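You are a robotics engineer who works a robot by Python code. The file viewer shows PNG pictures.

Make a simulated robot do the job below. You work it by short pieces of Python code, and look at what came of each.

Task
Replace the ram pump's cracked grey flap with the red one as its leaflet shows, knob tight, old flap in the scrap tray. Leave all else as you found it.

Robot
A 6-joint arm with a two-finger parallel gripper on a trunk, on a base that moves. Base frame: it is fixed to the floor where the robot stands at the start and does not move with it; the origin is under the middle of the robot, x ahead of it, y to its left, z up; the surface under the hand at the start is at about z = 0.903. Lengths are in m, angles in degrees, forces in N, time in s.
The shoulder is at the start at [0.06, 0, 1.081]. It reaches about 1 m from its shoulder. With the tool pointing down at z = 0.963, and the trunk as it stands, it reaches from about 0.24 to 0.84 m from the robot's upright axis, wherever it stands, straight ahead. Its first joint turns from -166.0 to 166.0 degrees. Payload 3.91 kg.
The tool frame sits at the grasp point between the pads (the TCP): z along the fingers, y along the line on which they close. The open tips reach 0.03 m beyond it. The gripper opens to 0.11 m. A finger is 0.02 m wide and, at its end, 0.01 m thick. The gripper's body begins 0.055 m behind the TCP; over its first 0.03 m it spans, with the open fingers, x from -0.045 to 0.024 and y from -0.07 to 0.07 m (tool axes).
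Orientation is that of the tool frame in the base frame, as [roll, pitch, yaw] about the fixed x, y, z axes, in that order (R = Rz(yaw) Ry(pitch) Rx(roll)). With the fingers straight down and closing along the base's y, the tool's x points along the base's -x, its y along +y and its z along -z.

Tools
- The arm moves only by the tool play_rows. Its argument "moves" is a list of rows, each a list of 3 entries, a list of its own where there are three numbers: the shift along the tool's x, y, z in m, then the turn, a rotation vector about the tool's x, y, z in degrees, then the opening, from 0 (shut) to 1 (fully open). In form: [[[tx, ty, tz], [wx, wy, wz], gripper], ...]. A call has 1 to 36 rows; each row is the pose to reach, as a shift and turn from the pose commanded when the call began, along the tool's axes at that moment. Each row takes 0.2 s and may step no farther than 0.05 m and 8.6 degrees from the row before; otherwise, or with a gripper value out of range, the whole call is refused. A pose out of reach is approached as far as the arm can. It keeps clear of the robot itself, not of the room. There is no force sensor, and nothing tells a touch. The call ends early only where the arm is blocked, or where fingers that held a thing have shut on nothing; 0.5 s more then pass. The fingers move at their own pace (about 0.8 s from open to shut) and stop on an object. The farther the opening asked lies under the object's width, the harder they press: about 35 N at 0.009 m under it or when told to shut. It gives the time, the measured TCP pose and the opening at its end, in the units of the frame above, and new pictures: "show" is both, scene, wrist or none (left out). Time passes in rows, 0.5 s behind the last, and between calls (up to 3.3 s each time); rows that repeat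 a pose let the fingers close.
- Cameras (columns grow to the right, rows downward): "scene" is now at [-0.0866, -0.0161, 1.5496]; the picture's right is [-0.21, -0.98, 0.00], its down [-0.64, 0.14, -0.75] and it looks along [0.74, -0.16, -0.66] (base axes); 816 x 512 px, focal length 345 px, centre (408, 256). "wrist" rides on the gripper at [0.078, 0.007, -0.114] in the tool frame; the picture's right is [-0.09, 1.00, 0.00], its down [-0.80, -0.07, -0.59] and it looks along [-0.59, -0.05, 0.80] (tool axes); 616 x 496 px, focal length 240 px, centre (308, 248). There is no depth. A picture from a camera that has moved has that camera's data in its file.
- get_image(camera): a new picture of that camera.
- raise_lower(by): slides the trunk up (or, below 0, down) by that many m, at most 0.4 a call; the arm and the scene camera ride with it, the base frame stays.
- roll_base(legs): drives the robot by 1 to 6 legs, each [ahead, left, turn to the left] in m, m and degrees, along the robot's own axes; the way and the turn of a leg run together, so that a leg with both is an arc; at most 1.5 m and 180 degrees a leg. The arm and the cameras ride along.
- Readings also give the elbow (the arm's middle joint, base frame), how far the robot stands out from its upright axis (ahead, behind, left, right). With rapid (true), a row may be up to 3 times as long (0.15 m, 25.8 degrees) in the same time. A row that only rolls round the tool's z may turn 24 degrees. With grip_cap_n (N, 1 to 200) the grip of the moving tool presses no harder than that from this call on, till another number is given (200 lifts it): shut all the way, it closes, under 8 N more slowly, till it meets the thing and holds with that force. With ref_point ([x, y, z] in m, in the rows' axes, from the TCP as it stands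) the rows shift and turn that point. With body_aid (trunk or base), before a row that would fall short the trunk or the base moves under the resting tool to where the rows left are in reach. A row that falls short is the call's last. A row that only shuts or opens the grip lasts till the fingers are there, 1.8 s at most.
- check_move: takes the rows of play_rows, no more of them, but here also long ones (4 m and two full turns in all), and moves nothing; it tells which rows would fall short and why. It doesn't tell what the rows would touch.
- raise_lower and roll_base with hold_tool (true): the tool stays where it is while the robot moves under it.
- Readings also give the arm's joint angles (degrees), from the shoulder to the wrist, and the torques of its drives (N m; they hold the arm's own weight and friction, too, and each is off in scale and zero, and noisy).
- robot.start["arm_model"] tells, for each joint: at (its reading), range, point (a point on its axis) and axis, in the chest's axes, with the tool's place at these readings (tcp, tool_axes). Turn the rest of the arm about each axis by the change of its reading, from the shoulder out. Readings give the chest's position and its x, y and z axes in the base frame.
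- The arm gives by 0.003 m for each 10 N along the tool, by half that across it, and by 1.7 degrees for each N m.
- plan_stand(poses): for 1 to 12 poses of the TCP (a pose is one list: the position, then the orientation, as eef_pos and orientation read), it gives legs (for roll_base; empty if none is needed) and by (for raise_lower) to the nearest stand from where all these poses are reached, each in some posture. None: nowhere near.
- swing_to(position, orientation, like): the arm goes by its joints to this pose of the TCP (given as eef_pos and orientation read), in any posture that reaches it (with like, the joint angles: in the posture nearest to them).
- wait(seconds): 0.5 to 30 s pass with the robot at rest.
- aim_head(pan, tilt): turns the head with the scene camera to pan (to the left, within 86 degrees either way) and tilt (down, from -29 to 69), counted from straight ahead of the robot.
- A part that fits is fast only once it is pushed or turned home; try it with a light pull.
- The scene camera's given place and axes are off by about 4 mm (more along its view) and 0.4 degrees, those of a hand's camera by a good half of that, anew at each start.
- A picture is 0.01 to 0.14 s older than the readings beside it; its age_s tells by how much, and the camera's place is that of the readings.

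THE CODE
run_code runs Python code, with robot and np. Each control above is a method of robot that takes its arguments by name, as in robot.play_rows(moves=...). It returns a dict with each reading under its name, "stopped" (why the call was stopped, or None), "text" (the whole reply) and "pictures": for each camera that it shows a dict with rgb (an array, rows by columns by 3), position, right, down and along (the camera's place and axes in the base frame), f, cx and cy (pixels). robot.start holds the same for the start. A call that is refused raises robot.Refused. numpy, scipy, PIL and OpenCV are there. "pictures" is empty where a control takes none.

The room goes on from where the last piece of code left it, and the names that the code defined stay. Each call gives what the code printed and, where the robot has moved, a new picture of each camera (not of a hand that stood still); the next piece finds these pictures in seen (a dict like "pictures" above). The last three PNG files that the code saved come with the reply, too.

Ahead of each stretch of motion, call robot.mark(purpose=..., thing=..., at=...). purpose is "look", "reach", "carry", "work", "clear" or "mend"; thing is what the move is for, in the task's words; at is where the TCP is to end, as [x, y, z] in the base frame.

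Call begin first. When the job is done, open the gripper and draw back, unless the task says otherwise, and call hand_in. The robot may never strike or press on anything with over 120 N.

Request:
begin()

```text
The code runs in /workdir/runs/start0.
t: 0.0
eef_pos: [0.2908, 0.3849, 1.2053]
orientation: [-179.9, -0.1, -180.0]
gripper_width: 0.1101
joint angles: [-67.3, 18.9, 0.0, 78.1, 0.0, 83.0, 67.3]
joint torques: [0.08, -13.91, 0.4, -8.13, -0.97, 0.1, -0.09]
elbow: [0.0954, 0.0838, 1.5035]
trunk travel left (down, up): [-0.496, 0.044]
robot x, y, heading: [-0.0018, 0.0003, 0.2]
stands out: [0.338, 0.28, 0.455, 0.28]
chest position: [0.0001, 0.0011, 1.0805]
chest axes: [[1.0, 0.0, -0.0001], [0.0, 1.0, -0.0011], [0.0001, 0.0011, 1.0]]
head pan, tilt: [-12.1, 41.1]
at 0 s; pictures: scene, wrist
```

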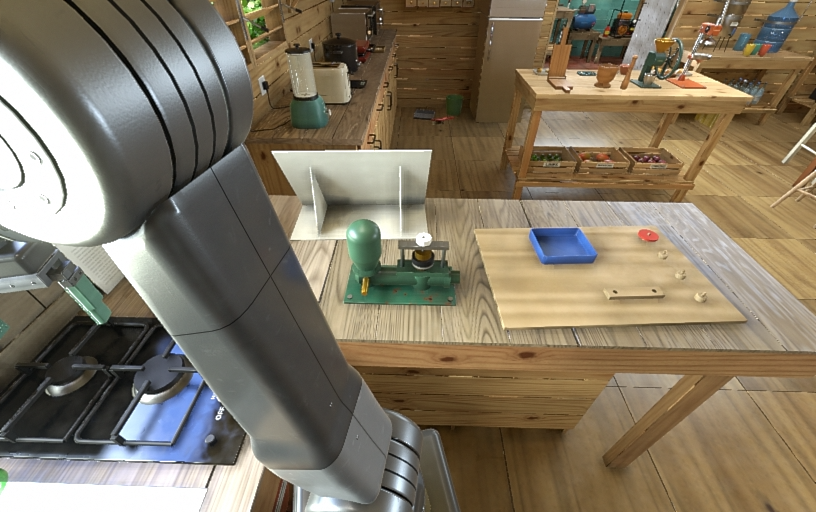

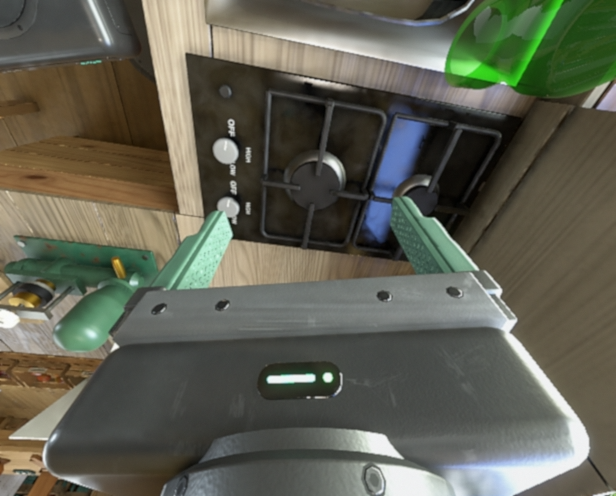

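```python
from PIL import Image
import json
print(robot.start.keys())
print(robot.start['text'])
print(robot.start['arm_model'])
p=robot.start['pictures']
for k in p:
    print(k,{a:b for a,b in p[k].items() if a!='rgb'})
def crop(pic,box,s,name):
    im=Image.fromarray(pic['rgb'] if isinstance(pic,dict) else pic).crop(box)
    im=im.resize((int(im.width*s),int(im.height*s)),Image.LANCZOS); im.save(name)
crop(p['scene'],(260,130,500,330),5,'a.png')
crop(p['scene'],(460,200,780,350),4,'b.png')
crop(p['wrist'],(0,210,200,460),4,'c.png')
```

```text
dict_keys(['stopped', 'text', 't', 'eef_pos', 'orientation', 'gripper_width', 'joint angles', 'joint torques', 'elbow', 'trunk travel left (down, up)', 'robot x, y, heading', 'stands out', 'chest position', 'chest axes', 'head pan, tilt', 'pictures', 'arm_model'])
t: 0.0
eef_pos: [0.2908, 0.3849, 1.2053]
orientation: [-179.9, -0.1, -180.0]
gripper_width: 0.1101
joint angles: [-67.3, 18.9, 0.0, 78.1, 0.0, 83.0, 67.3]
joint torques: [0.08, -13.91, 0.4, -8.13, -0.97, 0.1, -0.09]
elbow: [0.0954, 0.0838, 1.5035]
trunk travel left (down, up): [-0.496, 0.044]
robot x, y, heading: [-0.0018, 0.0003, 0.2]
stands out: [0.338, 0.28, 0.455, 0.28]
chest position: [0.0001, 0.0011, 1.0805]
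chest axes: [[1.0, 0.0, -0.0001], [0.0, 1.0, -0.0011], [0.0001, 0.0011, 1.0]]
head pan, tilt: [-12.1, 41.1]
{'at': [-67.34, 18.89, 0.0, 78.1, 0.0, 83.0, 67.32], 'range': [[-164.0, 164.0], [-84.0, 118.0], [0.0, 0.0], [2.0, 152.0], [-164.0, 164.0], [-115.0, 115.0], [-172.0, 172.0]], 'point': [[0.0599, -0.001, -0.1799], [0.0599, -0.0012, 0.0001], [0.076, 0.0372, 0.1222], [0.0953, 0.0831, 0.4232], [0.137, 0.1831, 0.3597], [0.2907, 0.3822, 0.3301], [0.2907, 0.3823, 0.2601]], 'axis': [[0.0001, 0.0011, -1.0], [-0.9228, 0.3853, 0.0004], [0.0, 0.0, 0.0], [-0.9228, 0.3853, 0.0004], [0.3825, 0.9161, -0.1207], [-0.9228, 0.3853, 0.0004], [0.0001, 0.0012, -1.0]], 'slides': [False, False, False, False, False, False, False], 'tcp': [0.2908, 0.3825, 0.1251], 'tool_axes': [[-1.0, -0.0003, -0.0001], [-0.0003, 1.0, 0.0012], [0.0001, 0.0012, -1.0]]}
scene {'position': array([-0.0866, -0.0161,  1.5496]), 'right': array([-0.2093, -0.9779,  0.0011]), 'down': array([-0.6431,  0.1368, -0.7534]), 'along': array([ 0.7366, -0.1584, -0.6575]), 'f': 344.6, 'cx': 408.0, 'cy': 256.0, 'age_s': 0.101}
wrist {'position': array([0.2131, 0.3929, 1.3189]), 'right': array([ 8.750e-02,  9.961e-01, -8.000e-04]), 'down': array([ 0.8009, -0.0699,  0.5947]), 'along': array([ 0.5924, -0.0527, -0.804 ]), 'f': 239.7, 'cx': 308.0, 'cy': 248.0, 'age_s': 0.08}
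at 0 s; pictures: a.png, b.png, c.png
```

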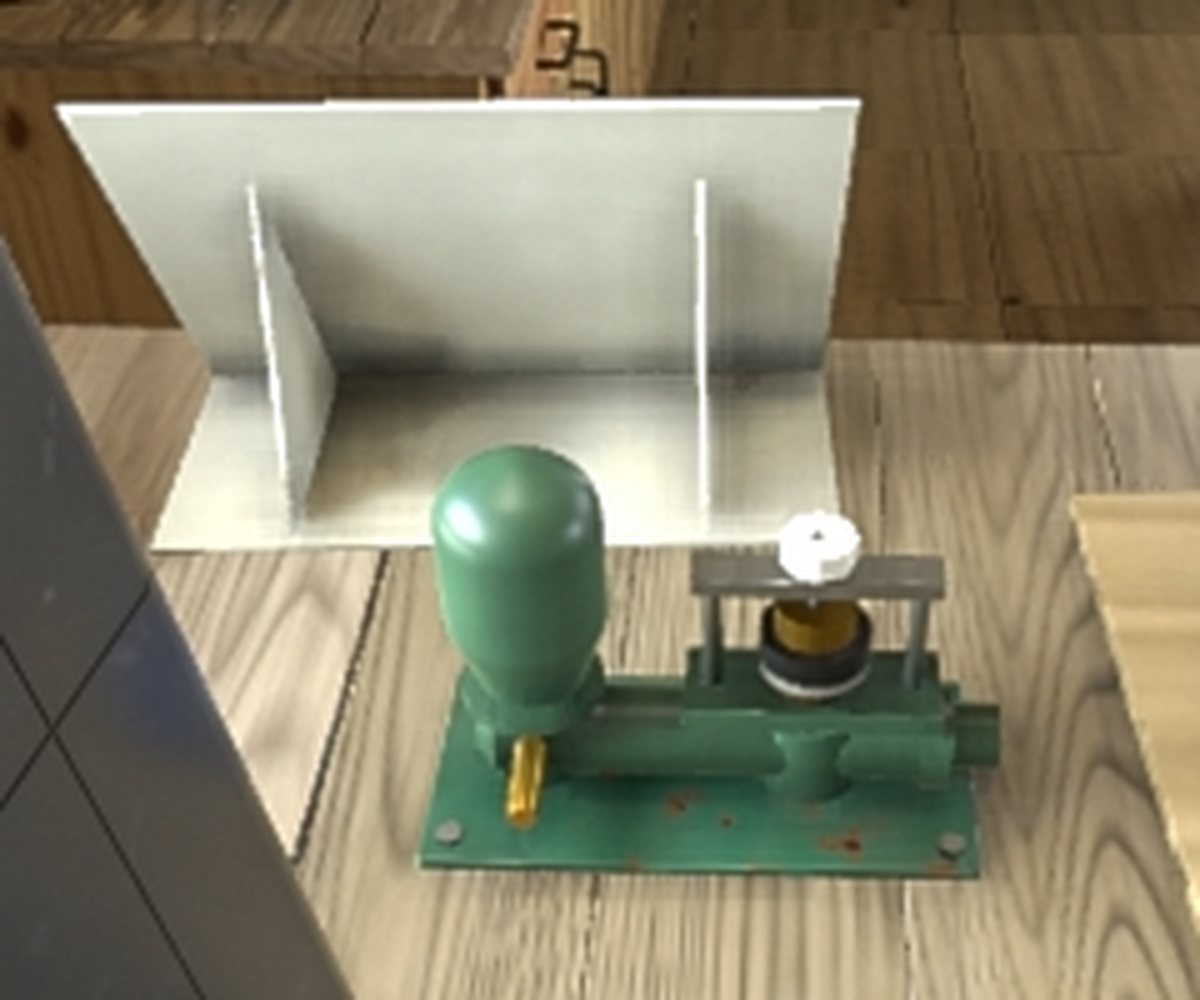

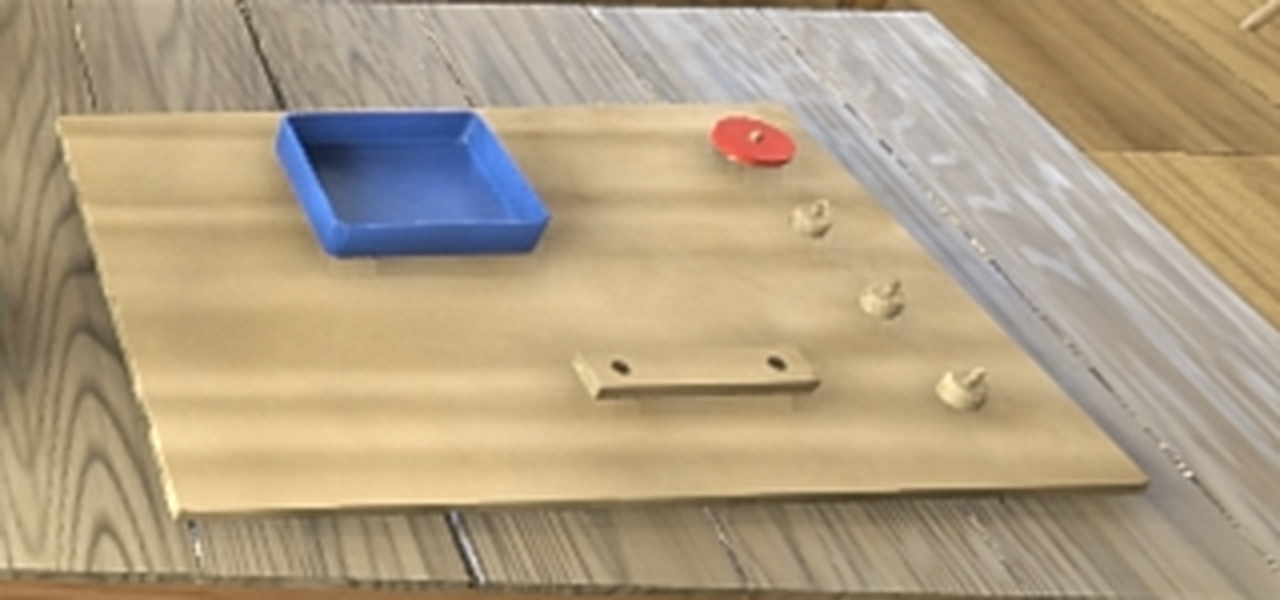

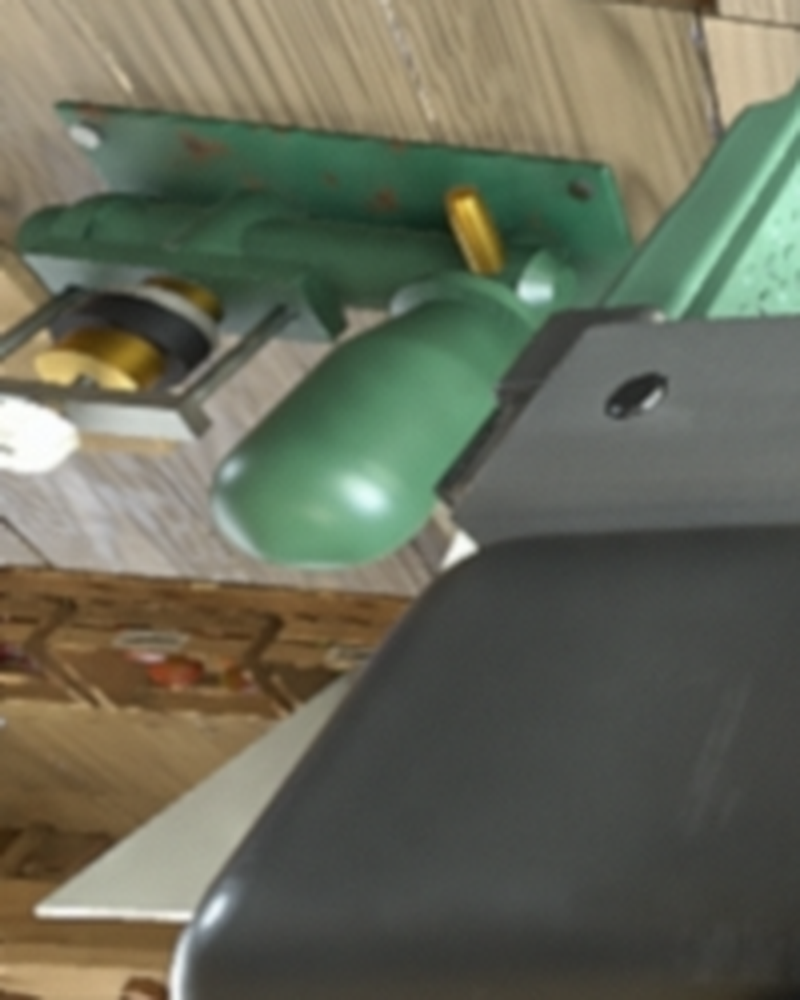

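```python
np.set_printoptions(precision=4,suppress=True)
def ray(pic,u,v):
    d=pic['along']+pic['right']*(u-pic['cx'])/pic['f']+pic['down']*(v-pic['cy'])/pic['f']
    return np.array(pic['position']),d/np.linalg.norm(d)
def onz(pic,u,v,z):
    o,d=ray(pic,u,v); return o+d*(z-o[2])/d[2]
def proj(pic,P):
    q=np.array(P)-pic['position']
    z=q@pic['along']
    return np.stack([pic['cx']+pic['f']*(q@pic['right'])/z,pic['cy']+pic['f']*(q@pic['down'])/z],-1)
def tri(obs):
    A=np.zeros((3,3));b=np.zeros(3)
    for pic,u,v in obs:
        o,d=ray(pic,u,v);M=np.eye(3)-np.outer(d,d);A+=M;b+=M@o
    P=np.linalg.solve(A,b)
    return P,[proj(pic,P)-[u,v] for pic,u,v in obs]
S0=p['scene'];W0=p['wrist']
for n,(u,v) in dict(tabFL=(335,340),tabFR=(815,352),tabBR=(692,203),tabBL=(275,195),pumpFL=(344,303),pumpFR=(456,305),standFL=(290.5,240),standFR=(427.5,238.5),standBL=(302,205),standBR=(425,204),boardFL=(504,328),boardFR=(747,320),boardBL=(474,229),boardBR=(655,226),peg1=(700,299),peg2=(680.5,276),peg3=(663,256),red=(648,240),trayFL=(543,264),trayFR=(594,263)).items():
    print(n,onz(S0,u,v,0.903))
print('knob',tri([(S0,423.6,237.3),(W0,1,320)]))
print('pumpFR',tri([(S0,456,304.5),(W0,14,236)]))
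print('pumpFL',tri([(S0,344,302.5),(W0,153,251)]))
print('standTR',tri([(S0,432,150.5),(W0,9,438)]))
```

```text
tabFL [0.3931 0.047  0.903 ]
tabFR [ 0.145  -0.9682  0.903 ]
tabBR [ 0.7062 -1.1944  0.903 ]
tabBL [1.0613 0.224  0.903 ]
pumpFL [0.4982 0.0195 0.903 ]
pumpFR [ 0.4344 -0.2488  0.903 ]
standFL [0.7831 0.159  0.903 ]
standFR [ 0.7044 -0.2466  0.903 ]
standBL [0.974  0.1285 0.903 ]
standBR [ 0.8924 -0.2864  0.903 ]
boardFL [ 0.3451 -0.3354  0.903 ]
boardFR [ 0.2473 -0.9052  0.903 ]
boardBL [ 0.7207 -0.4013  0.903 ]
boardBR [ 0.6163 -0.9691  0.903 ]
peg1 [ 0.326  -0.8517  0.903 ]
peg2 [ 0.4062 -0.869   0.903 ]
peg3 [ 0.4862 -0.8846  0.903 ]
red [ 0.5589 -0.8957  0.903 ]
trayFL [ 0.5266 -0.5321  0.903 ]
trayFR [ 0.5007 -0.6735  0.903 ]
knob (array([ 0.5229, -0.1845,  1.0536]), [array([0.1006, 0.9559]), array([-0.3003,  1.3082])])
pumpFR (array([ 0.4391, -0.2509,  0.8977]), [array([0.0088, 0.3496]), array([-0.0091,  0.4194])])
pumpFL (array([0.5056, 0.02  , 0.8946]), [array([-0.0293,  0.5361]), array([-0.0615,  0.6032])])
standTR (array([ 0.7555, -0.2621,  1.1583]), [array([0.0251, 0.089 ]), array([0.0347, 0.1149])])
at 0 s; pictures: none, as the robot has not moved
```

```python
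robot.mark(purpose="look",thing="floor to the right and the parts board",at=list(robot.start['eef_pos']))
r=robot.aim_head(pan=-55,tilt=52)
S1=r['pictures']['scene']
print(r['text'])
crop(S1,(0,0,816,512),1.6,'a.png')
```

```text
t: 1.5
eef_pos: [0.2908, 0.3852, 1.2051]
orientation: [-179.9, -0.1, -180.0]
gripper_width: 0.1101
joint angles: [-67.4, 19.0, 0.0, 78.0, 0.0, 83.1, 67.3]
joint torques: [0.07, -14.14, 0.54, -8.25, -0.99, 0.07, -0.1]
elbow: [0.0958, 0.0857, 1.5043]
trunk travel left (down, up): [-0.496, 0.044]
robot x, y, heading: [-0.0018, 0.0003, 0.2]
stands out: [0.338, 0.28, 0.456, 0.28]
chest position: [-0.0, 0.0011, 1.0805]
chest axes: [[1.0, 0.0, 0.0], [0.0, 1.0, -0.0011], [0.0, 0.0011, 1.0]]
head pan, tilt: [-54.9, 52.0]
at 2 s; pictures: scene, wrist, a.png
```

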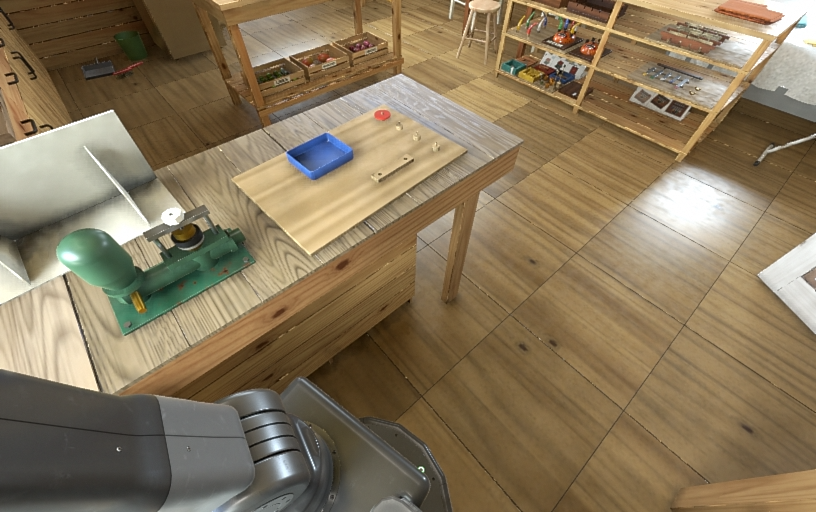

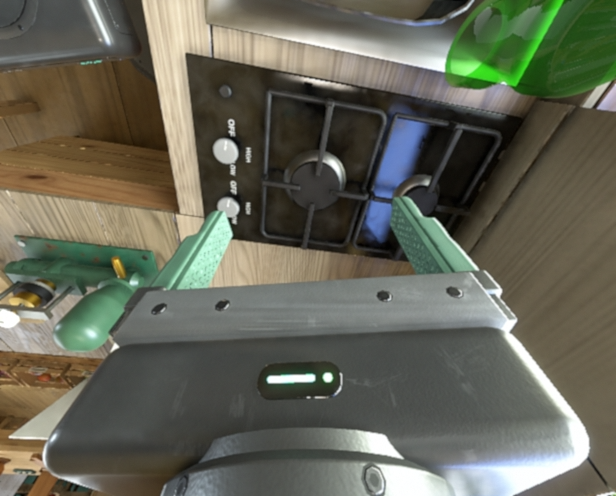

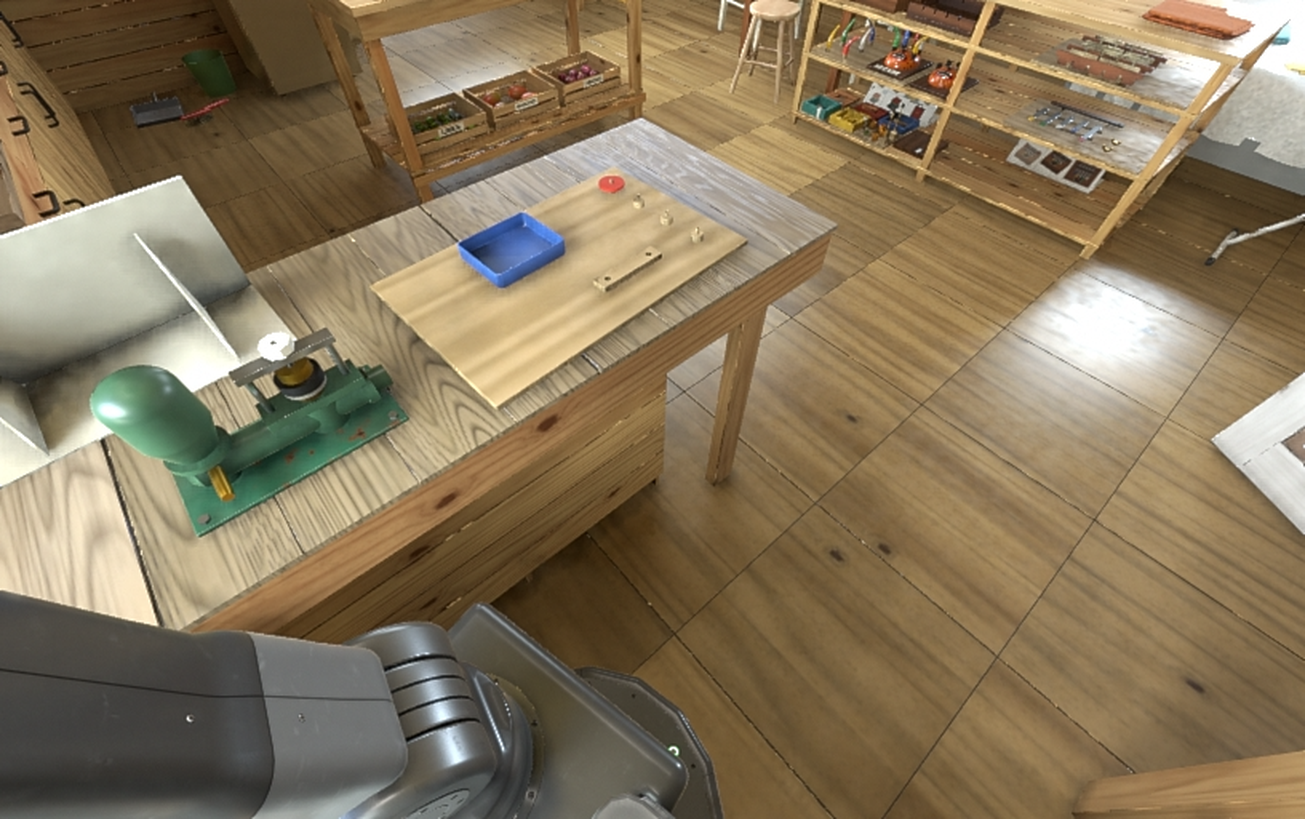

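```python
from scipy.spatial.transform import Rotation as Rot, Slerp
from scipy.optimize import least_squares
print({a:b for a,b in S1.items() if a!='rgb'})
for n,(u,v,z) in dict(leg=(450,302,0),cab=(412,302,0),cab2=(305,380,0),other=(675,505,0),white=(758,275,0.75),tabFR=(523,141,.895),tabF=(115,393,.895),tabBR=(401,73.5,.895),trunk=(301,377,0.86)).items():
    print(n,onz(S1,u,v,z))
print(tri([(S1,301,377),(S0,438,430),(W0,138,55)]))
AM=robot.start['arm_model']
JI=[0,1,3,4,5,6]
def fk_chest(q):
    # q: 7 angles
    R=np.eye(3);t=np.zeros(3);pts=[]
    for i in range(7):
        a=np.array(AM['axis'][i]);pt=np.array(AM['point'][i])
        pts.append(R@pt+t)
        if np.linalg.norm(a)<.5: continue
        Ri=Rot.from_rotvec(a/np.linalg.norm(a)*np.radians(q[i]-AM['at'][i])).as_matrix()
        t=R@(pt-Ri@pt)+t;R=R@Ri
    return R@np.array(AM['tcp'])+t,R@np.array(AM['tool_axes']).T,np.array(pts)
def ik(P,Rm,cp,cR,q0):
    def f(x):
        q=np.zeros(7);q[JI]=x
        a,b,_=fk_chest(q)
        return np.r_[(cR@a+cp-P),0.2*Rot.from_matrix((cR@b)@Rm.T).as_rotvec()]
    lo=np.array(AM['range'])[JI,0];hi=np.array(AM['range'])[JI,1]
    s=least_squares(f,np.clip(np.array(q0)[JI],lo+.01,hi-.01),bounds=(lo,hi))
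    q=np.zeros(7);q[JI]=s.x
    return q,np.linalg.norm(s.fun)
def Rz(a): return Rot.from_euler('z',a,degrees=True).as_matrix()
def Ry(a): return Rot.from_euler('y',a,degrees=True).as_matrix()
def Rx(a): return Rot.from_euler('x',a,degrees=True).as_matrix()
DOWN=np.diag([-1.,1,-1])
print(fk_chest(r['joint angles']))
```

```text
{'position': array([-0.1263, -0.0604,  1.5343]), 'right': array([-0.8182, -0.5749,  0.0007]), 'down': array([-0.453 ,  0.644 , -0.6165]), 'along': array([ 0.354 , -0.5047, -0.7873]), 'f': 344.6, 'cx': 408.0, 'cy': 256.0, 'age_s': 0.1}
leg [ 0.2157 -0.9229  0.    ]
cab [ 0.3748 -0.811   0.    ]
cab2 [ 0.5358 -0.2141  0.    ]
other [-0.8824 -0.664   0.    ]
white [-0.6061 -1.0669  0.75  ]
tabFR [ 0.129  -1.0628  0.895 ]
tabF [0.4119 0.0882 0.895 ]
tabBR [ 0.7207 -1.2175  0.895 ]
trunk [ 0.1753 -0.1276  0.86  ]
(array([ 0.2244, -0.11  ,  0.6239]), [array([ 3.9172, 26.416 ]), array([-19.595 ,  21.8559]), array([-32.2281,  43.5332])])
(array([0.2906, 0.3831, 0.1249]), array([[-1.    , -0.0017, -0.0006],
       [-0.0017,  1.    , -0.0006],
       [ 0.0006, -0.0006, -1.    ]]), array([[ 0.0599, -0.001 , -0.1799],
       [ 0.0599, -0.0012,  0.0001],
       [ 0.076 ,  0.0374,  0.1221],
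       [ 0.0955,  0.0839,  0.423 ],
       [ 0.1371,  0.1839,  0.3595],
       [ 0.2906,  0.3832,  0.3299],
       [ 0.2906,  0.3832,  0.2599]]))
at 2 s; pictures: none, as the robot has not moved
```

```python
TH=-13.8; RT=Rz(TH)
def T2B(p): return RT@np.array(p,float)
def B2T(p): return RT.T@np.array(p,float)
LTR=onz(S0,432,150.5,1.158);LTL=onz(S0,271.5,151.5,1.158);LBR=onz(S0,425,204,0.9);LBL=onz(S0,302,205,0.9)
for x in (LTR,LTL,LBR,LBL): print(B2T(x))
print('dome',B2T(tri([(S0,363.5,233),(S1,82,250),(W0,80,328)])[0]))
print('counter edge',B2T(onz(W0,145,5,.9)),B2T(onz(W0,178,212,.9)))
R0=Rot.from_euler('xyz',robot.start['orientation'],degrees=True).as_matrix()
CAMP=R0.T@(W0['position']-robot.start['eef_pos']);CAMR=R0.T@np.array([W0['right'],W0['down'],W0['along']]).T
print(CAMP,CAMR)
def wcam(P,R):
    M=R@CAMR
    return dict(position=P+R@CAMP,right=M[:,0],down=M[:,1],along=M[:,2],f=239.7,cx=308.,cy=248.)
import cv2
mask=np.ones((496,616),np.uint8)
cv2.fillPoly(mask,[np.array([(140,290),(183,240),(212,210),(231,212),(231,235),(210,288),(415,275),(392,225),(392,197),(410,197),(450,232),(485,272),(515,325),(590,440),(580,496),(50,496),(42,455),(110,335)])],0)
nL=np.cross(LTL-LTR,LTR-LBR);nL/=np.linalg.norm(nL);print(B2T(nL))
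g=[(a,b) for a in np.linspace(.04,.96,9) for b in np.linspace(.04,.96,7)]
G=np.array([(1-b)*((1-a)*LTR+a*LTL)+b*((1-a)*LBR+a*LBL) for a,b in g])
g2=[(a,b) for a in np.linspace(0,1,30) for b in np.linspace(0,1,20)]
G2=np.array([(1-b)*((1-a)*LTR+a*LTL)+b*((1-a)*LBR+a*LBL) for a,b in g2])
e1=(LTL-LTR)/np.linalg.norm(LTL-LTR);e2=(LBR-LTR)/np.linalg.norm(LBR-LTR)
GP=np.array([[x,y,z] for x in(-.01,.01) for y in(-.065,.065) for z in (.03,0,-.03)]+[[x,y,z] for x in(-.045,.024) for y in(-.1,0,.1) for z in (-.055,-.1)])
def score(x,cp,cR,verbose=False):
    q=np.zeros(7);q[JI]=x
    a,b,pts=fk_chest(q);P=cR@a+cp;R=cR@b
    c=wcam(P,R)
    if (c['position']-LTR)@nL<0.03 or ((G-c['position'])@c['along']).min()<0.02: return -1000
    uv=proj(c,G);J=np.stack([proj(c,G+e1*.001)-uv,proj(c,G+e2*.001)-uv],-1)*1000
    s=np.linalg.svd(J,compute_uv=False)[:,1]
    ins=(uv[:,0]>3)&(uv[:,0]<612)&(uv[:,1]>3)&(uv[:,1]<492)
    vis=ins.copy();vis[ins]=mask[uv[ins,1].astype(int),uv[ins,0].astype(int)]>0
    cl=np.linalg.norm((P+GP@R.T)[:,None]-G2[None],axis=-1).min()
    if verbose: print('P',B2T(P),'cam',B2T(c['position']),'z',B2T(R[:,2]),'x',B2T(R[:,0]),'vis',vis.mean(),'res',s.min(),np.median(s),'clear',cl,'q',q)
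    return np.mean(np.minimum(s,750)*vis)-20000*max(0,0.045-cl)
from scipy.optimize import differential_evolution
best={}
for ub,vb,zc in [(0.145,-0.25,1.0805),(0.145,-0.25,1.12),(0.145,-0.05,1.0805)]:
    cp=T2B([ub,vb,zc])
    s=differential_evolution(lambda x:-score(x,cp,RT),[(-45,5),(40,95),(12,50),(-60,60),(40,114),(-171,171)],maxiter=50,popsize=12,seed=1,polish=False)
    print(ub,vb,zc,-s.fun);score(s.x,cp,RT,True);best[(ub,vb,zc)]=s.x
```

```text
[ 0.7973 -0.0743  1.158 ]
[0.7773 0.3504 1.158 ]
[ 0.9397 -0.0654  0.9   ]
[0.9199 0.3589 0.9   ]
dome [0.5451 0.0865 1.0662]
counter edge [0.0794 0.2219 0.9   ] [0.3719 0.2146 0.9   ]
[ 0.0779  0.0078 -0.1135] [[-0.0875 -0.7999 -0.5938]
 [ 0.9961 -0.0709 -0.0513]
 [-0.0011 -0.596   0.8031]]
[0.8742 0.0412 0.4838]
0.145 -0.25 1.0805 645.420153324193
P [ 0.8654 -0.0301  1.1793] cam [ 0.9635 -0.0513  1.2737] z [-0.1939  0.3116 -0.9302] x [ 0.9558  0.2738 -0.1075] vis 0.9841269841269841 res 440.7709564617028 668.3675358744134 clear 0.04637112790200617 q [ -17.4962   60.4008    0.       12.6819   22.3185  111.0002 -170.0182]
0.145 -0.25 1.12 670.4117264018216
P [ 0.866  -0.0351  1.1845] cam [ 0.9689 -0.0534  1.2745] z [-0.2364  0.2127 -0.9481] x [ 0.9644  0.1707 -0.2021] vis 0.9841269841269841 res 491.77808219280763 709.8198499725904 clear 0.04904103632624557 q [ -18.5737   63.3364    0.       12.4755   17.3896  112.6017 -164.4284]
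0.145 -0.05 1.0805 705.4221387771139
P [0.8527 0.1583 1.1913] cam [0.9536 0.1391 1.2832] z [-0.2193  0.2749 -0.9361] x [ 0.9569  0.2479 -0.1513] vis 0.9682539682539683 res 570.5383758709828 843.6331776457856 clear 0.045989321294844225 q [ -17.414    58.7183    0.       14.1061   20.8813  113.4629 -168.3351]
at 2 s; pictures: none, as the robot has not moved
```

```python
tgt=T2B([0.145,-0.26,0]);d=Rz(7-0.2)@(tgt-[-0.0018,0.0003,0])
print(tgt,d)
robot.mark(purpose="reach",thing="working stand at the ram pump",at=list(tgt+RT@np.array(robot.start['eef_pos'])))
r=robot.roll_base(legs=[[float(d[0]),float(d[1]),-14.0]])
print(r['text'])
S2=r['pictures']['scene']
robot.mark(purpose="look",thing="ram pump and parts board",at=list(r['eef_pos']))
r=robot.aim_head(pan=-8,tilt=46)
S3=r['pictures']['scene']
print(B2T(r['chest position']))
crop(S2,(0,0,816,512),1.5,'a.png')
```

```text
[ 0.0788 -0.2871  0.    ] [ 0.1141 -0.2758  0.    ]
t: 3.6
eef_pos: [0.4537, 0.0229, 1.2054]
orientation: [-179.9, 0.0, 166.3]
gripper_width: 0.1101
joint angles: [-67.4, 19.0, 0.0, 78.0, 0.0, 83.0, 67.3]
joint torques: [-0.16, -14.06, 0.47, -8.55, -1.07, 0.19, 0.0]
elbow: [0.1927, -0.2265, 1.5023]
trunk travel left (down, up): [-0.496, 0.044]
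robot x, y, heading: [0.0799, -0.2839, -13.6]
stands out: [0.337, 0.28, 0.456, 0.28]
chest position: [0.0801, -0.2814, 1.0818]
chest axes: [[0.9714, -0.2373, 0.0002], [0.2373, 0.9714, -0.0017], [0.0002, 0.0017, 1.0]]
head pan, tilt: [-54.9, 52.0]
[ 0.1468 -0.2546  1.0807]
at 5 s; pictures: scene, wrist, a.png
```

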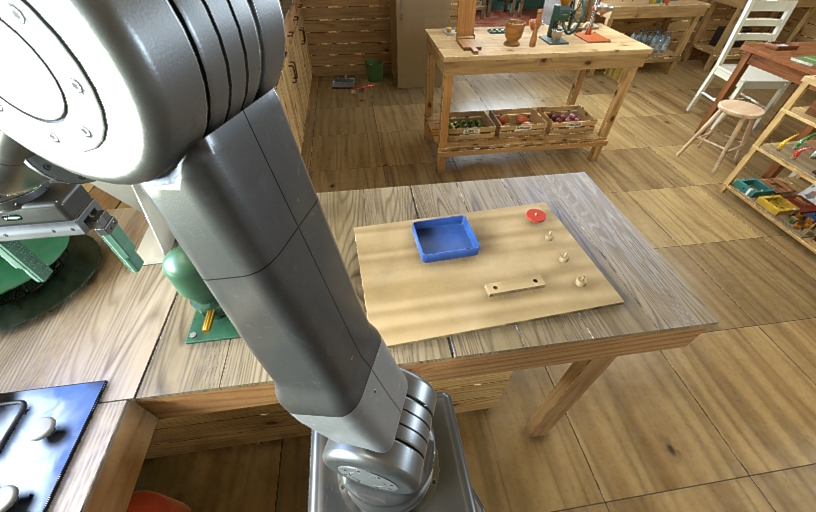

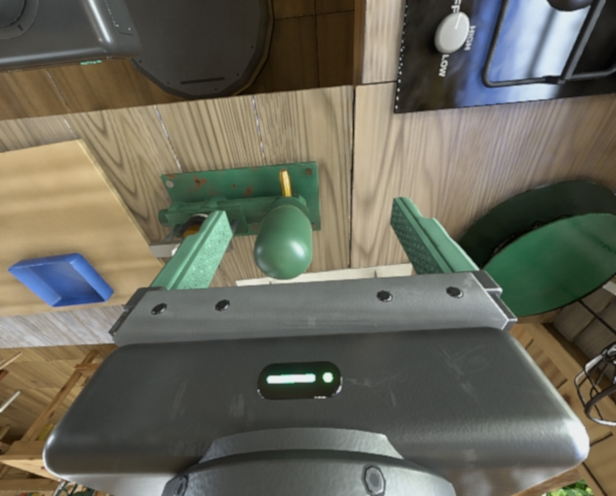

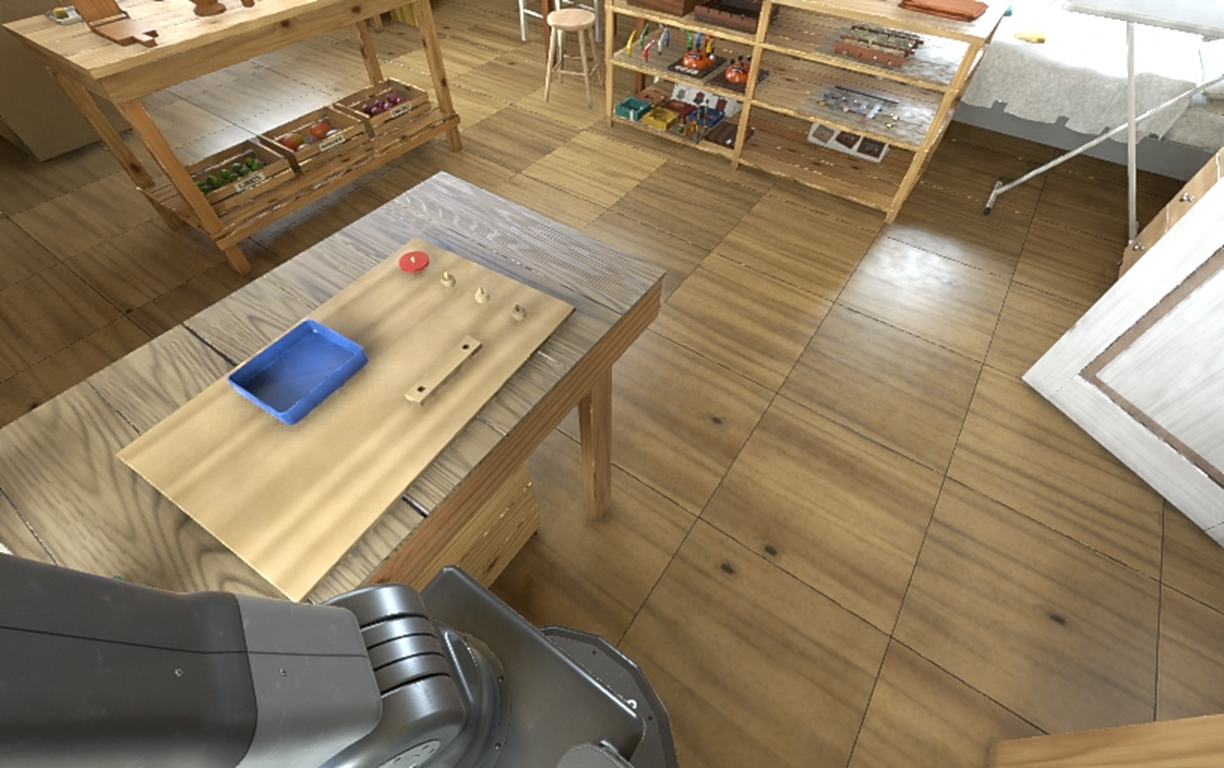

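```python
W3=seen['wrist']
def pose(r): return np.array(r['eef_pos']),Rot.from_euler('xyz',r['orientation'],degrees=True).as_matrix()
def chest(r): return np.array(r['chest position']),np.array(r['chest axes']).T
cp,cR=chest(r)
s=differential_evolution(lambda x:-score(x,cp,cR),[(-35,0),(45,80),(15,40),(-30,45),(80,110),(-166,-120)],maxiter=50,popsize=12,seed=1,polish=False)
score(s.x,cp,cR,True)
qL=np.zeros(7);qL[JI]=s.x
a,b,_=fk_chest(qL);PL=cR@a+cp;RL=cR@b
Pc,Rc=pose(r);q0=np.array(r['joint angles'])
def torows(seq,P0,R0):
    return [[[float(x) for x in R0.T@(P-P0)],[float(x) for x in np.degrees(Rot.from_matrix(R0.T@R).as_rotvec())],float(g)] for P,R,g in seq]
def ease(n,k=3):
    w=np.minimum(np.minimum(np.arange(1,n+1),np.arange(n,0,-1))/k,1.);return np.cumsum(w)/w.sum()
def bez(pts,t):
    pts=[np.array(x,float) for x in pts]
    while len(pts)>1: pts=[(1-t)*a+t*b for a,b in zip(pts,pts[1:])]
    return pts[0]
seq=[];q=q0
for t in ease(28):
    P=bez([Pc,T2B([0.62,0.08,1.29]),PL+T2B([-0.02,0,0.13]),PL],t)
    R=cR@fk_chest(q0+(qL-q0)*t)[1]
    seq.append((P,R,1))
    q,e=ik(P,R,cp,cR,q)
    print(B2T(P),q.round(0),round(e,4),round(np.linalg.norm((P+GP@R.T)[:,None]-G2[None],axis=-1).min(),3))
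rows=torows(seq,Pc,Rc)
print(robot.check_move(moves=rows)['text'])
```

```text
P [0.8377 0.0128 1.2169] cam [0.9281 0.0003 1.3203] z [-0.1153  0.1977 -0.9734] x [ 0.9722  0.2237 -0.0697] vis 1.0 res 411.0315986128034 624.1727533418143 clear 0.04487393530540051 q [ -24.3578   55.9976    0.       15.1968   13.9912  109.6158 -163.4593]
[0.4441 0.1273 1.2067] [-66.  19.   0.  77.   0.  83.  64.] 0.0 0.315
[0.4583 0.1234 1.2133] [-64.  20.   0.  76.   1.  85.  57.] 0.0 0.297
[0.4795 0.1176 1.2228] [-61.  20.   0.  73.   1.  87.  47.] 0.0 0.27
[0.5007 0.1116 1.232 ] [-59.  21.   0.  70.   2.  89.  37.] 0.0 0.246
[0.5219 0.1055 1.2407] [-56.  22.   0.  68.   2.  90.  27.] 0.0 0.224
[0.5429 0.0994 1.249 ] [-53.  24.   0.  65.   3.  92.  17.] 0.0 0.207
[0.5637 0.0933 1.2567] [-50.  25.   0.  61.   3.  94.   7.] 0.0 0.189
[0.5843 0.0872 1.2638] [-48.  26.   0.  58.   4.  96.  -2.] 0.0 0.168
[0.6045 0.0812 1.2703] [-46.  28.   0.  55.   4.  98. -12.] 0.0 0.15
[0.6244 0.0752 1.2761] [-43.  30.   0.  51.   5. 100. -21.] 0.0 0.134
[0.6438 0.0693 1.2812] [-41.  32.   0.  48.   5. 102. -30.] 0.0 0.122
[0.6626 0.0635 1.2855] [-39.  34.   0.  44.   6. 104. -39.] 0.0 0.113
[0.6809 0.0579 1.2889] [-38.  36.   0.  40.   6. 106. -48.] 0.0 0.107
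[0.6985 0.0525 1.2914] [-36.  38.   0.  36.   7. 108. -57.] 0.0 0.102
[0.7154 0.0474 1.2929] [-34.  40.   0.  33.   8. 109. -65.] 0.0 0.1
[0.7315 0.0424 1.2935] [-33.  42.   0.  29.   8. 111. -74.] 0.0 0.1
[0.7467 0.0378 1.2929] [-32.  44.   0.  25.   9. 112. -82.] 0.0 0.102
[0.761  0.0334 1.2913] [-30.  46.   0.  22.  10. 114. -90.] 0.0 0.104
[0.7744 0.0294 1.2884] [-29.  48.   0.  19.  10. 115. -98.] 0.0001 0.105
[0.7867 0.0257 1.2844] [ -28.   50.    0.   17.   11.  115. -107.] 0.0018 0.104
[0.7978 0.0225 1.279 ] [ -28.   51.    0.   15.   11.  115. -115.] 0.0028 0.091
[0.8078 0.0196 1.2723] [ -27.   52.    0.   13.   12.  115. -123.] 0.0031 0.079
[0.8165 0.0173 1.2642] [ -26.   54.    0.   12.   12.  115. -131.] 0.0025 0.068
[0.824  0.0154 1.2547] [ -25.   55.    0.   11.   13.  115. -139.] 0.0011 0.06
[0.83   0.014  1.2437] [ -25.   56.    0.   11.   13.  114. -147.] 0.0 0.049
[0.8346 0.0131 1.2311] [ -25.   56.    0.   13.   14.  112. -155.] 0.0 0.044
[0.8368 0.0128 1.2219] [ -24.   56.    0.   14.   14.  111. -161.] 0.0 0.044
[0.8377 0.0128 1.2169] [ -24.   56.    0.   15.   14.  110. -163.] 0.0 0.045
would fall short: row 21, 22, 26, 27, 28 (row 21: joint 5 at its end (1 is at the shoulder); short by 0.007 m and 4.0 degrees; another posture of the arm reaches the last pose; with body_aid the robot looks for a place from which the rows are in reach)
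at 5 s; pictures: scene, wrist
```

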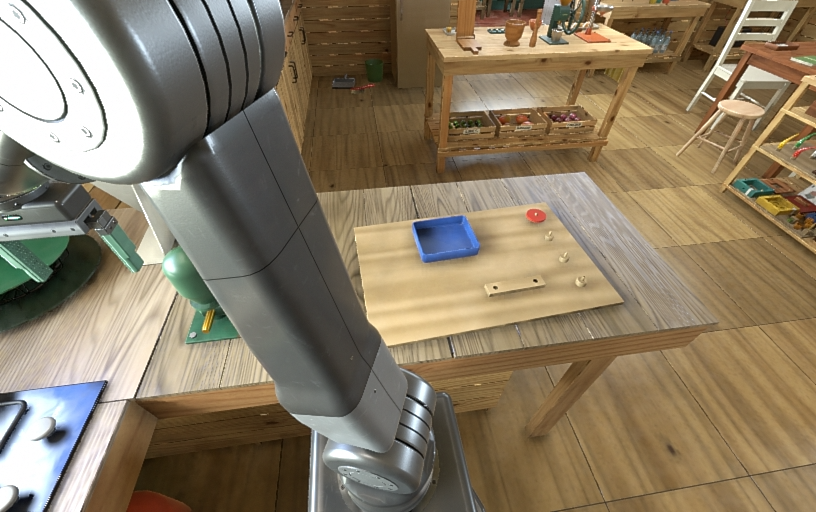

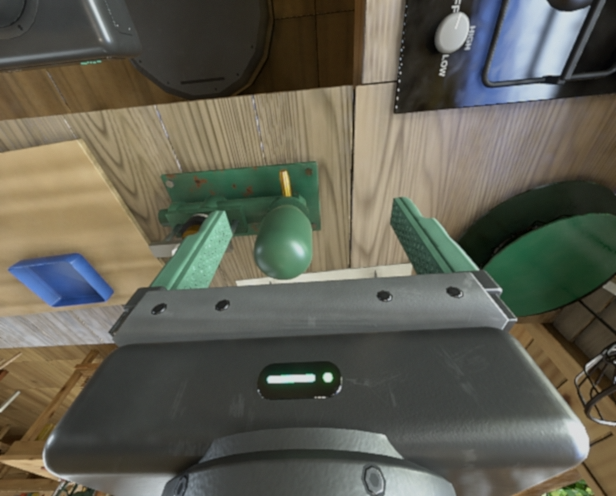

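```python
def plan_look(qL,verbose=True):
    a,b,_=fk_chest(qL);PL=cR@a+cp;RL=cR@b
    seq=[];q=q0
    for t in ease(28):
        qq=q0+(qL-q0)*t
        qq[1]=q0[1]+(qL[1]-q0[1])*(0.72*t+0.28*t**4)
        qq[5]=q0[5]+(qL[5]-q0[5])*t
        a,b,_=fk_chest(qq);P=cR@a+cp;R=cR@b
        seq.append((P,R,1))
        if verbose: print(B2T(P),qq.round(0),round(np.linalg.norm((P+GP@R.T)[:,None]-G2[None],axis=-1).min(),3))
    return seq
qL=np.array([-22,56.5,0,16.5,15,107,-160.])
print(score(qL[JI],cp,cR,True))
seq=plan_look(qL)
rows=torows(seq,Pc,Rc)
print(robot.check_move(moves=rows)['text'])
```

```text
P [ 0.8531 -0.0067  1.2025] cam [ 0.9426 -0.0304  1.3047] z [-0.1019  0.2258 -0.9688] x [ 0.9897  0.1216 -0.0758] vis 0.9841269841269841 res 361.45008273661944 579.7822258246182 clear 0.045227995966454965 q [ -22.    56.5    0.    16.5   15.   107.  -160. ]
576.8214467700664
[0.4415 0.1304 1.207 ] [-67.  19.   0.  77.   0.  83.  64.] 0.318
[0.4511 0.1328 1.2109] [-66.  20.   0.  76.   1.  84.  59.] 0.303
[0.4658 0.1359 1.2166] [-64.  21.   0.  73.   1.  85.  50.] 0.28
[0.4807 0.1383 1.2222] [-62.  22.   0.  71.   2.  86.  41.] 0.258
[0.496  0.14   1.2277] [-60.  23.   0.  69.   2.  87.  32.] 0.239
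[0.5115 0.1409 1.2332] [-59.  24.   0.  66.   3.  88.  24.] 0.221
[0.5272 0.1411 1.2385] [-57.  25.   0.  64.   3.  89.  15.] 0.206
[0.543  0.1406 1.2436] [-55.  26.   0.  61.   4.  90.   6.] 0.194
[0.5591 0.1393 1.2485] [-53.  27.   0.  59.   5.  90.  -3.] 0.18
[0.5752 0.1372 1.2531] [-52.  28.   0.  57.   5.  91. -11.] 0.163
[0.5915 0.1344 1.2574] [-50.  30.   0.  54.   6.  92. -20.] 0.148
[0.6079 0.1309 1.2614] [-48.  31.   0.  52.   6.  93. -29.] 0.135
[0.6243 0.1266 1.2648] [-46.  32.   0.  50.   7.  94. -38.] 0.124
[0.6407 0.1217 1.2678] [-45.  33.   0.  47.   8.  95. -46.] 0.113
[0.6572 0.116  1.2701] [-43.  34.   0.  45.   8.  96. -55.] 0.104
[0.6738 0.1096 1.2717] [-41.  36.   0.  43.   9.  97. -64.] 0.097
[0.6903 0.1025 1.2725] [-39.  37.   0.  40.   9.  98. -73.] 0.093
[0.7069 0.0947 1.2723] [-38.  39.   0.  38.  10.  99. -81.] 0.09
[0.7234 0.0863 1.271 ] [-36.  40.   0.  35.  10. 100. -90.] 0.088
[0.74   0.0771 1.2685] [-34.  42.   0.  33.  11. 101. -99.] 0.087
[0.7565 0.0673 1.2646] [ -32.   43.    0.   31.   12.  101. -108.] 0.086
[0.773  0.0568 1.2592] [ -31.   45.    0.   28.   12.  102. -116.] 0.076
[0.7895 0.0456 1.2521] [ -29.   47.    0.   26.   13.  103. -125.] 0.057
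[0.8058 0.0337 1.243 ] [ -27.   49.    0.   24.   13.  104. -134.] 0.043
[0.8219 0.021  1.2319] [ -25.   52.    0.   21.   14.  105. -143.] 0.033
[0.8377 0.0076 1.2185] [ -24.   54.    0.   19.   14.  106. -151.] 0.033
[ 0.8481 -0.0018  1.2081] [ -23.   56.    0.   17.   15.  107. -157.] 0.04
[ 0.8531 -0.0067  1.2025] [ -22.   56.    0.   16.   15.  107. -160.] 0.045
would fall short: row 27, 28 (row 27: joint 5 at its end (1 is at the shoulder); short by 0.006 m and 124.0 degrees; another posture of the arm reaches the last pose; with body_aid the robot looks for a place from which the rows are in reach)
at 5 s; pictures: scene, wrist
```

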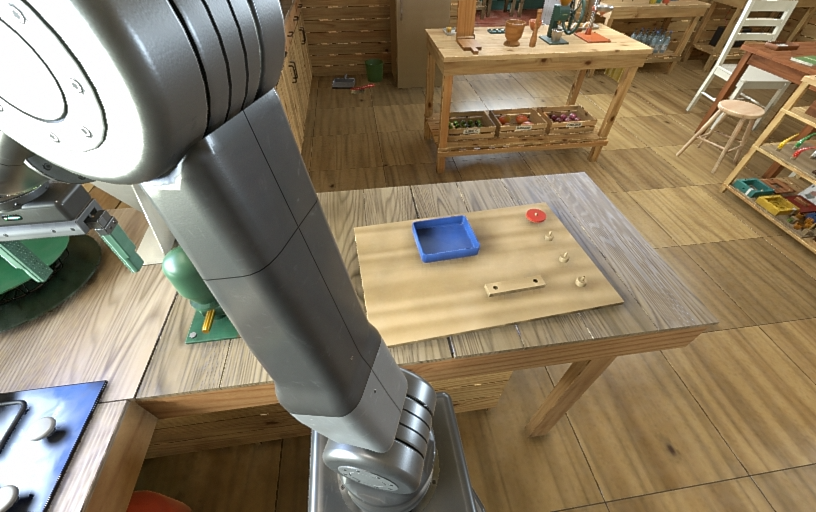

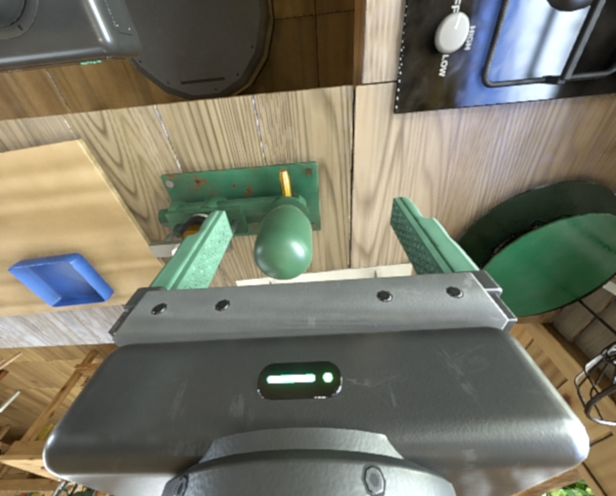

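```python
def torows(seq,P0,R0):
    out=[];prev=np.zeros(3)
    for P,R,g in seq:
        w=np.degrees(Rot.from_matrix(R0.T@R).as_rotvec());n=np.linalg.norm(w)
        if n>1e-6:
            c=[w*(n+360*k)/n for k in(-1,0,1)];w=min(c,key=lambda x:np.linalg.norm(x-prev))
        prev=w
        out.append([[float(x) for x in R0.T@(P-P0)],[float(x) for x in w],float(g)])
    return out
def plan_look(qL,verbose=True):
    seq=[]
    for t in ease(28):
        qq=q0+(qL-q0)*t
        qq[1]=q0[1]+(qL[1]-q0[1])*(0.76*t+0.24*t**6)
        a,b,_=fk_chest(qq);P=cR@a+cp;R=cR@b
        seq.append((P,R,1))
    print('clear',min(np.linalg.norm((P+GP@R.T)[:,None]-G2[None],axis=-1).min() for P,R,g in seq))
    return seq
qL=np.array([-21.5,58.5,0,12.5,17,110,-165.])
print(score(qL[JI],cp,cR,True))
seq=plan_look(qL)
rows=torows(seq,Pc,Rc)
ck=robot.check_move(moves=rows);print(ck)
```

```text
P [ 0.8569 -0.005   1.203 ] cam [ 0.9489 -0.0228  1.3041] z [-0.1297  0.2441 -0.961 ] x [ 0.9722  0.2222 -0.0748] vis 0.9841269841269841 res 404.6547200319585 620.1656597359964 clear 0.05189614029668416 q [ -21.5   58.5    0.    12.5   17.   110.  -165. ]
607.9600435550221
clear 0.04274376660359516
{'stopped': None, 'text': 'every row is in reach', 'every row is in reach': '', 'pictures': {}}
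at 5 s; pictures: scene, wrist
```

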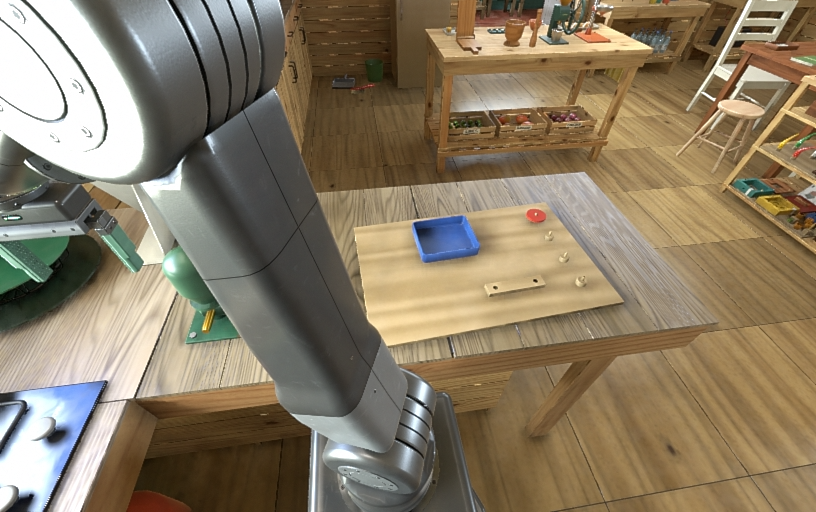

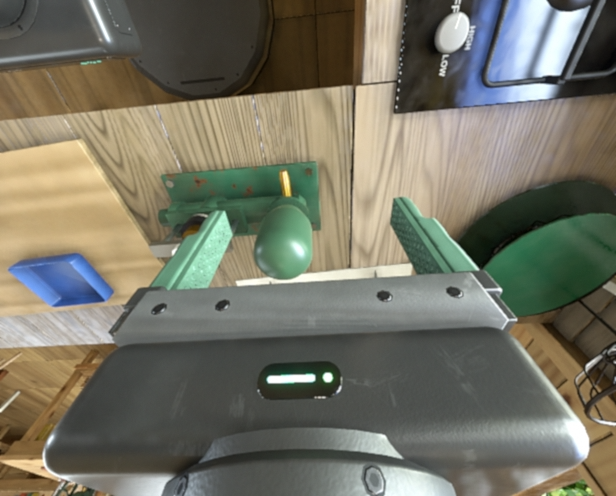

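```python
robot.mark(purpose="look",thing="the pump's leaflet",at=list(seq[-1][0]))
r=robot.play_rows(moves=rows)
print(r['text'])
CMD=[seq[-1][0],seq[-1][1],1.0]
ims=[robot.get_image(camera='wrist')['pictures']['wrist'] for i in range(6)]
WL=dict(ims[-1]);WL['rgb']=np.mean([i['rgb'] for i in ims],0).astype(np.uint8)
def rectify(pic,name,W=1260,H=900):
    uv=proj(pic,np.array([LTR,LTL,LBL,LBR])).astype(np.float32)
    M=cv2.getPerspectiveTransform(uv,np.float32([[40,40],[W+40,40],[W+40,H+40],[40,H+40]]))
    Image.fromarray(cv2.warpPerspective(pic['rgb'],M,(W+80,H+80),flags=cv2.INTER_LANCZOS4)).save(name)
rectify(WL,'a.png')
```

```text
t: 11.7
eef_pos: [0.8283, -0.2101, 1.2035]
orientation: [-164.4, 4.5, -1.0]
gripper_width: 0.1101
joint angles: [-21.4, 57.7, 0.0, 13.8, 17.2, 109.6, -165.1]
joint torques: [0.44, -27.97, 0.59, -8.37, -0.67, -0.06, -0.14]
elbow: [0.4744, -0.2518, 1.3524]
joints allow a turn about the tool's z of: [330.0, 0.0]
trunk travel left (down, up): [-0.496, 0.044]
robot x, y, heading: [0.08, -0.2841, -13.6]
stands out: [0.828, 0.28, 0.32, 0.28]
chest position: [0.083, -0.2832, 1.0806]
chest axes: [[0.9715, -0.2372, -0.0019], [0.2372, 0.9715, -0.0009], [0.002, 0.0004, 1.0]]
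head pan, tilt: [-8.1, 46.1]
at 12 s; pictures: scene, wrist, a.png
```

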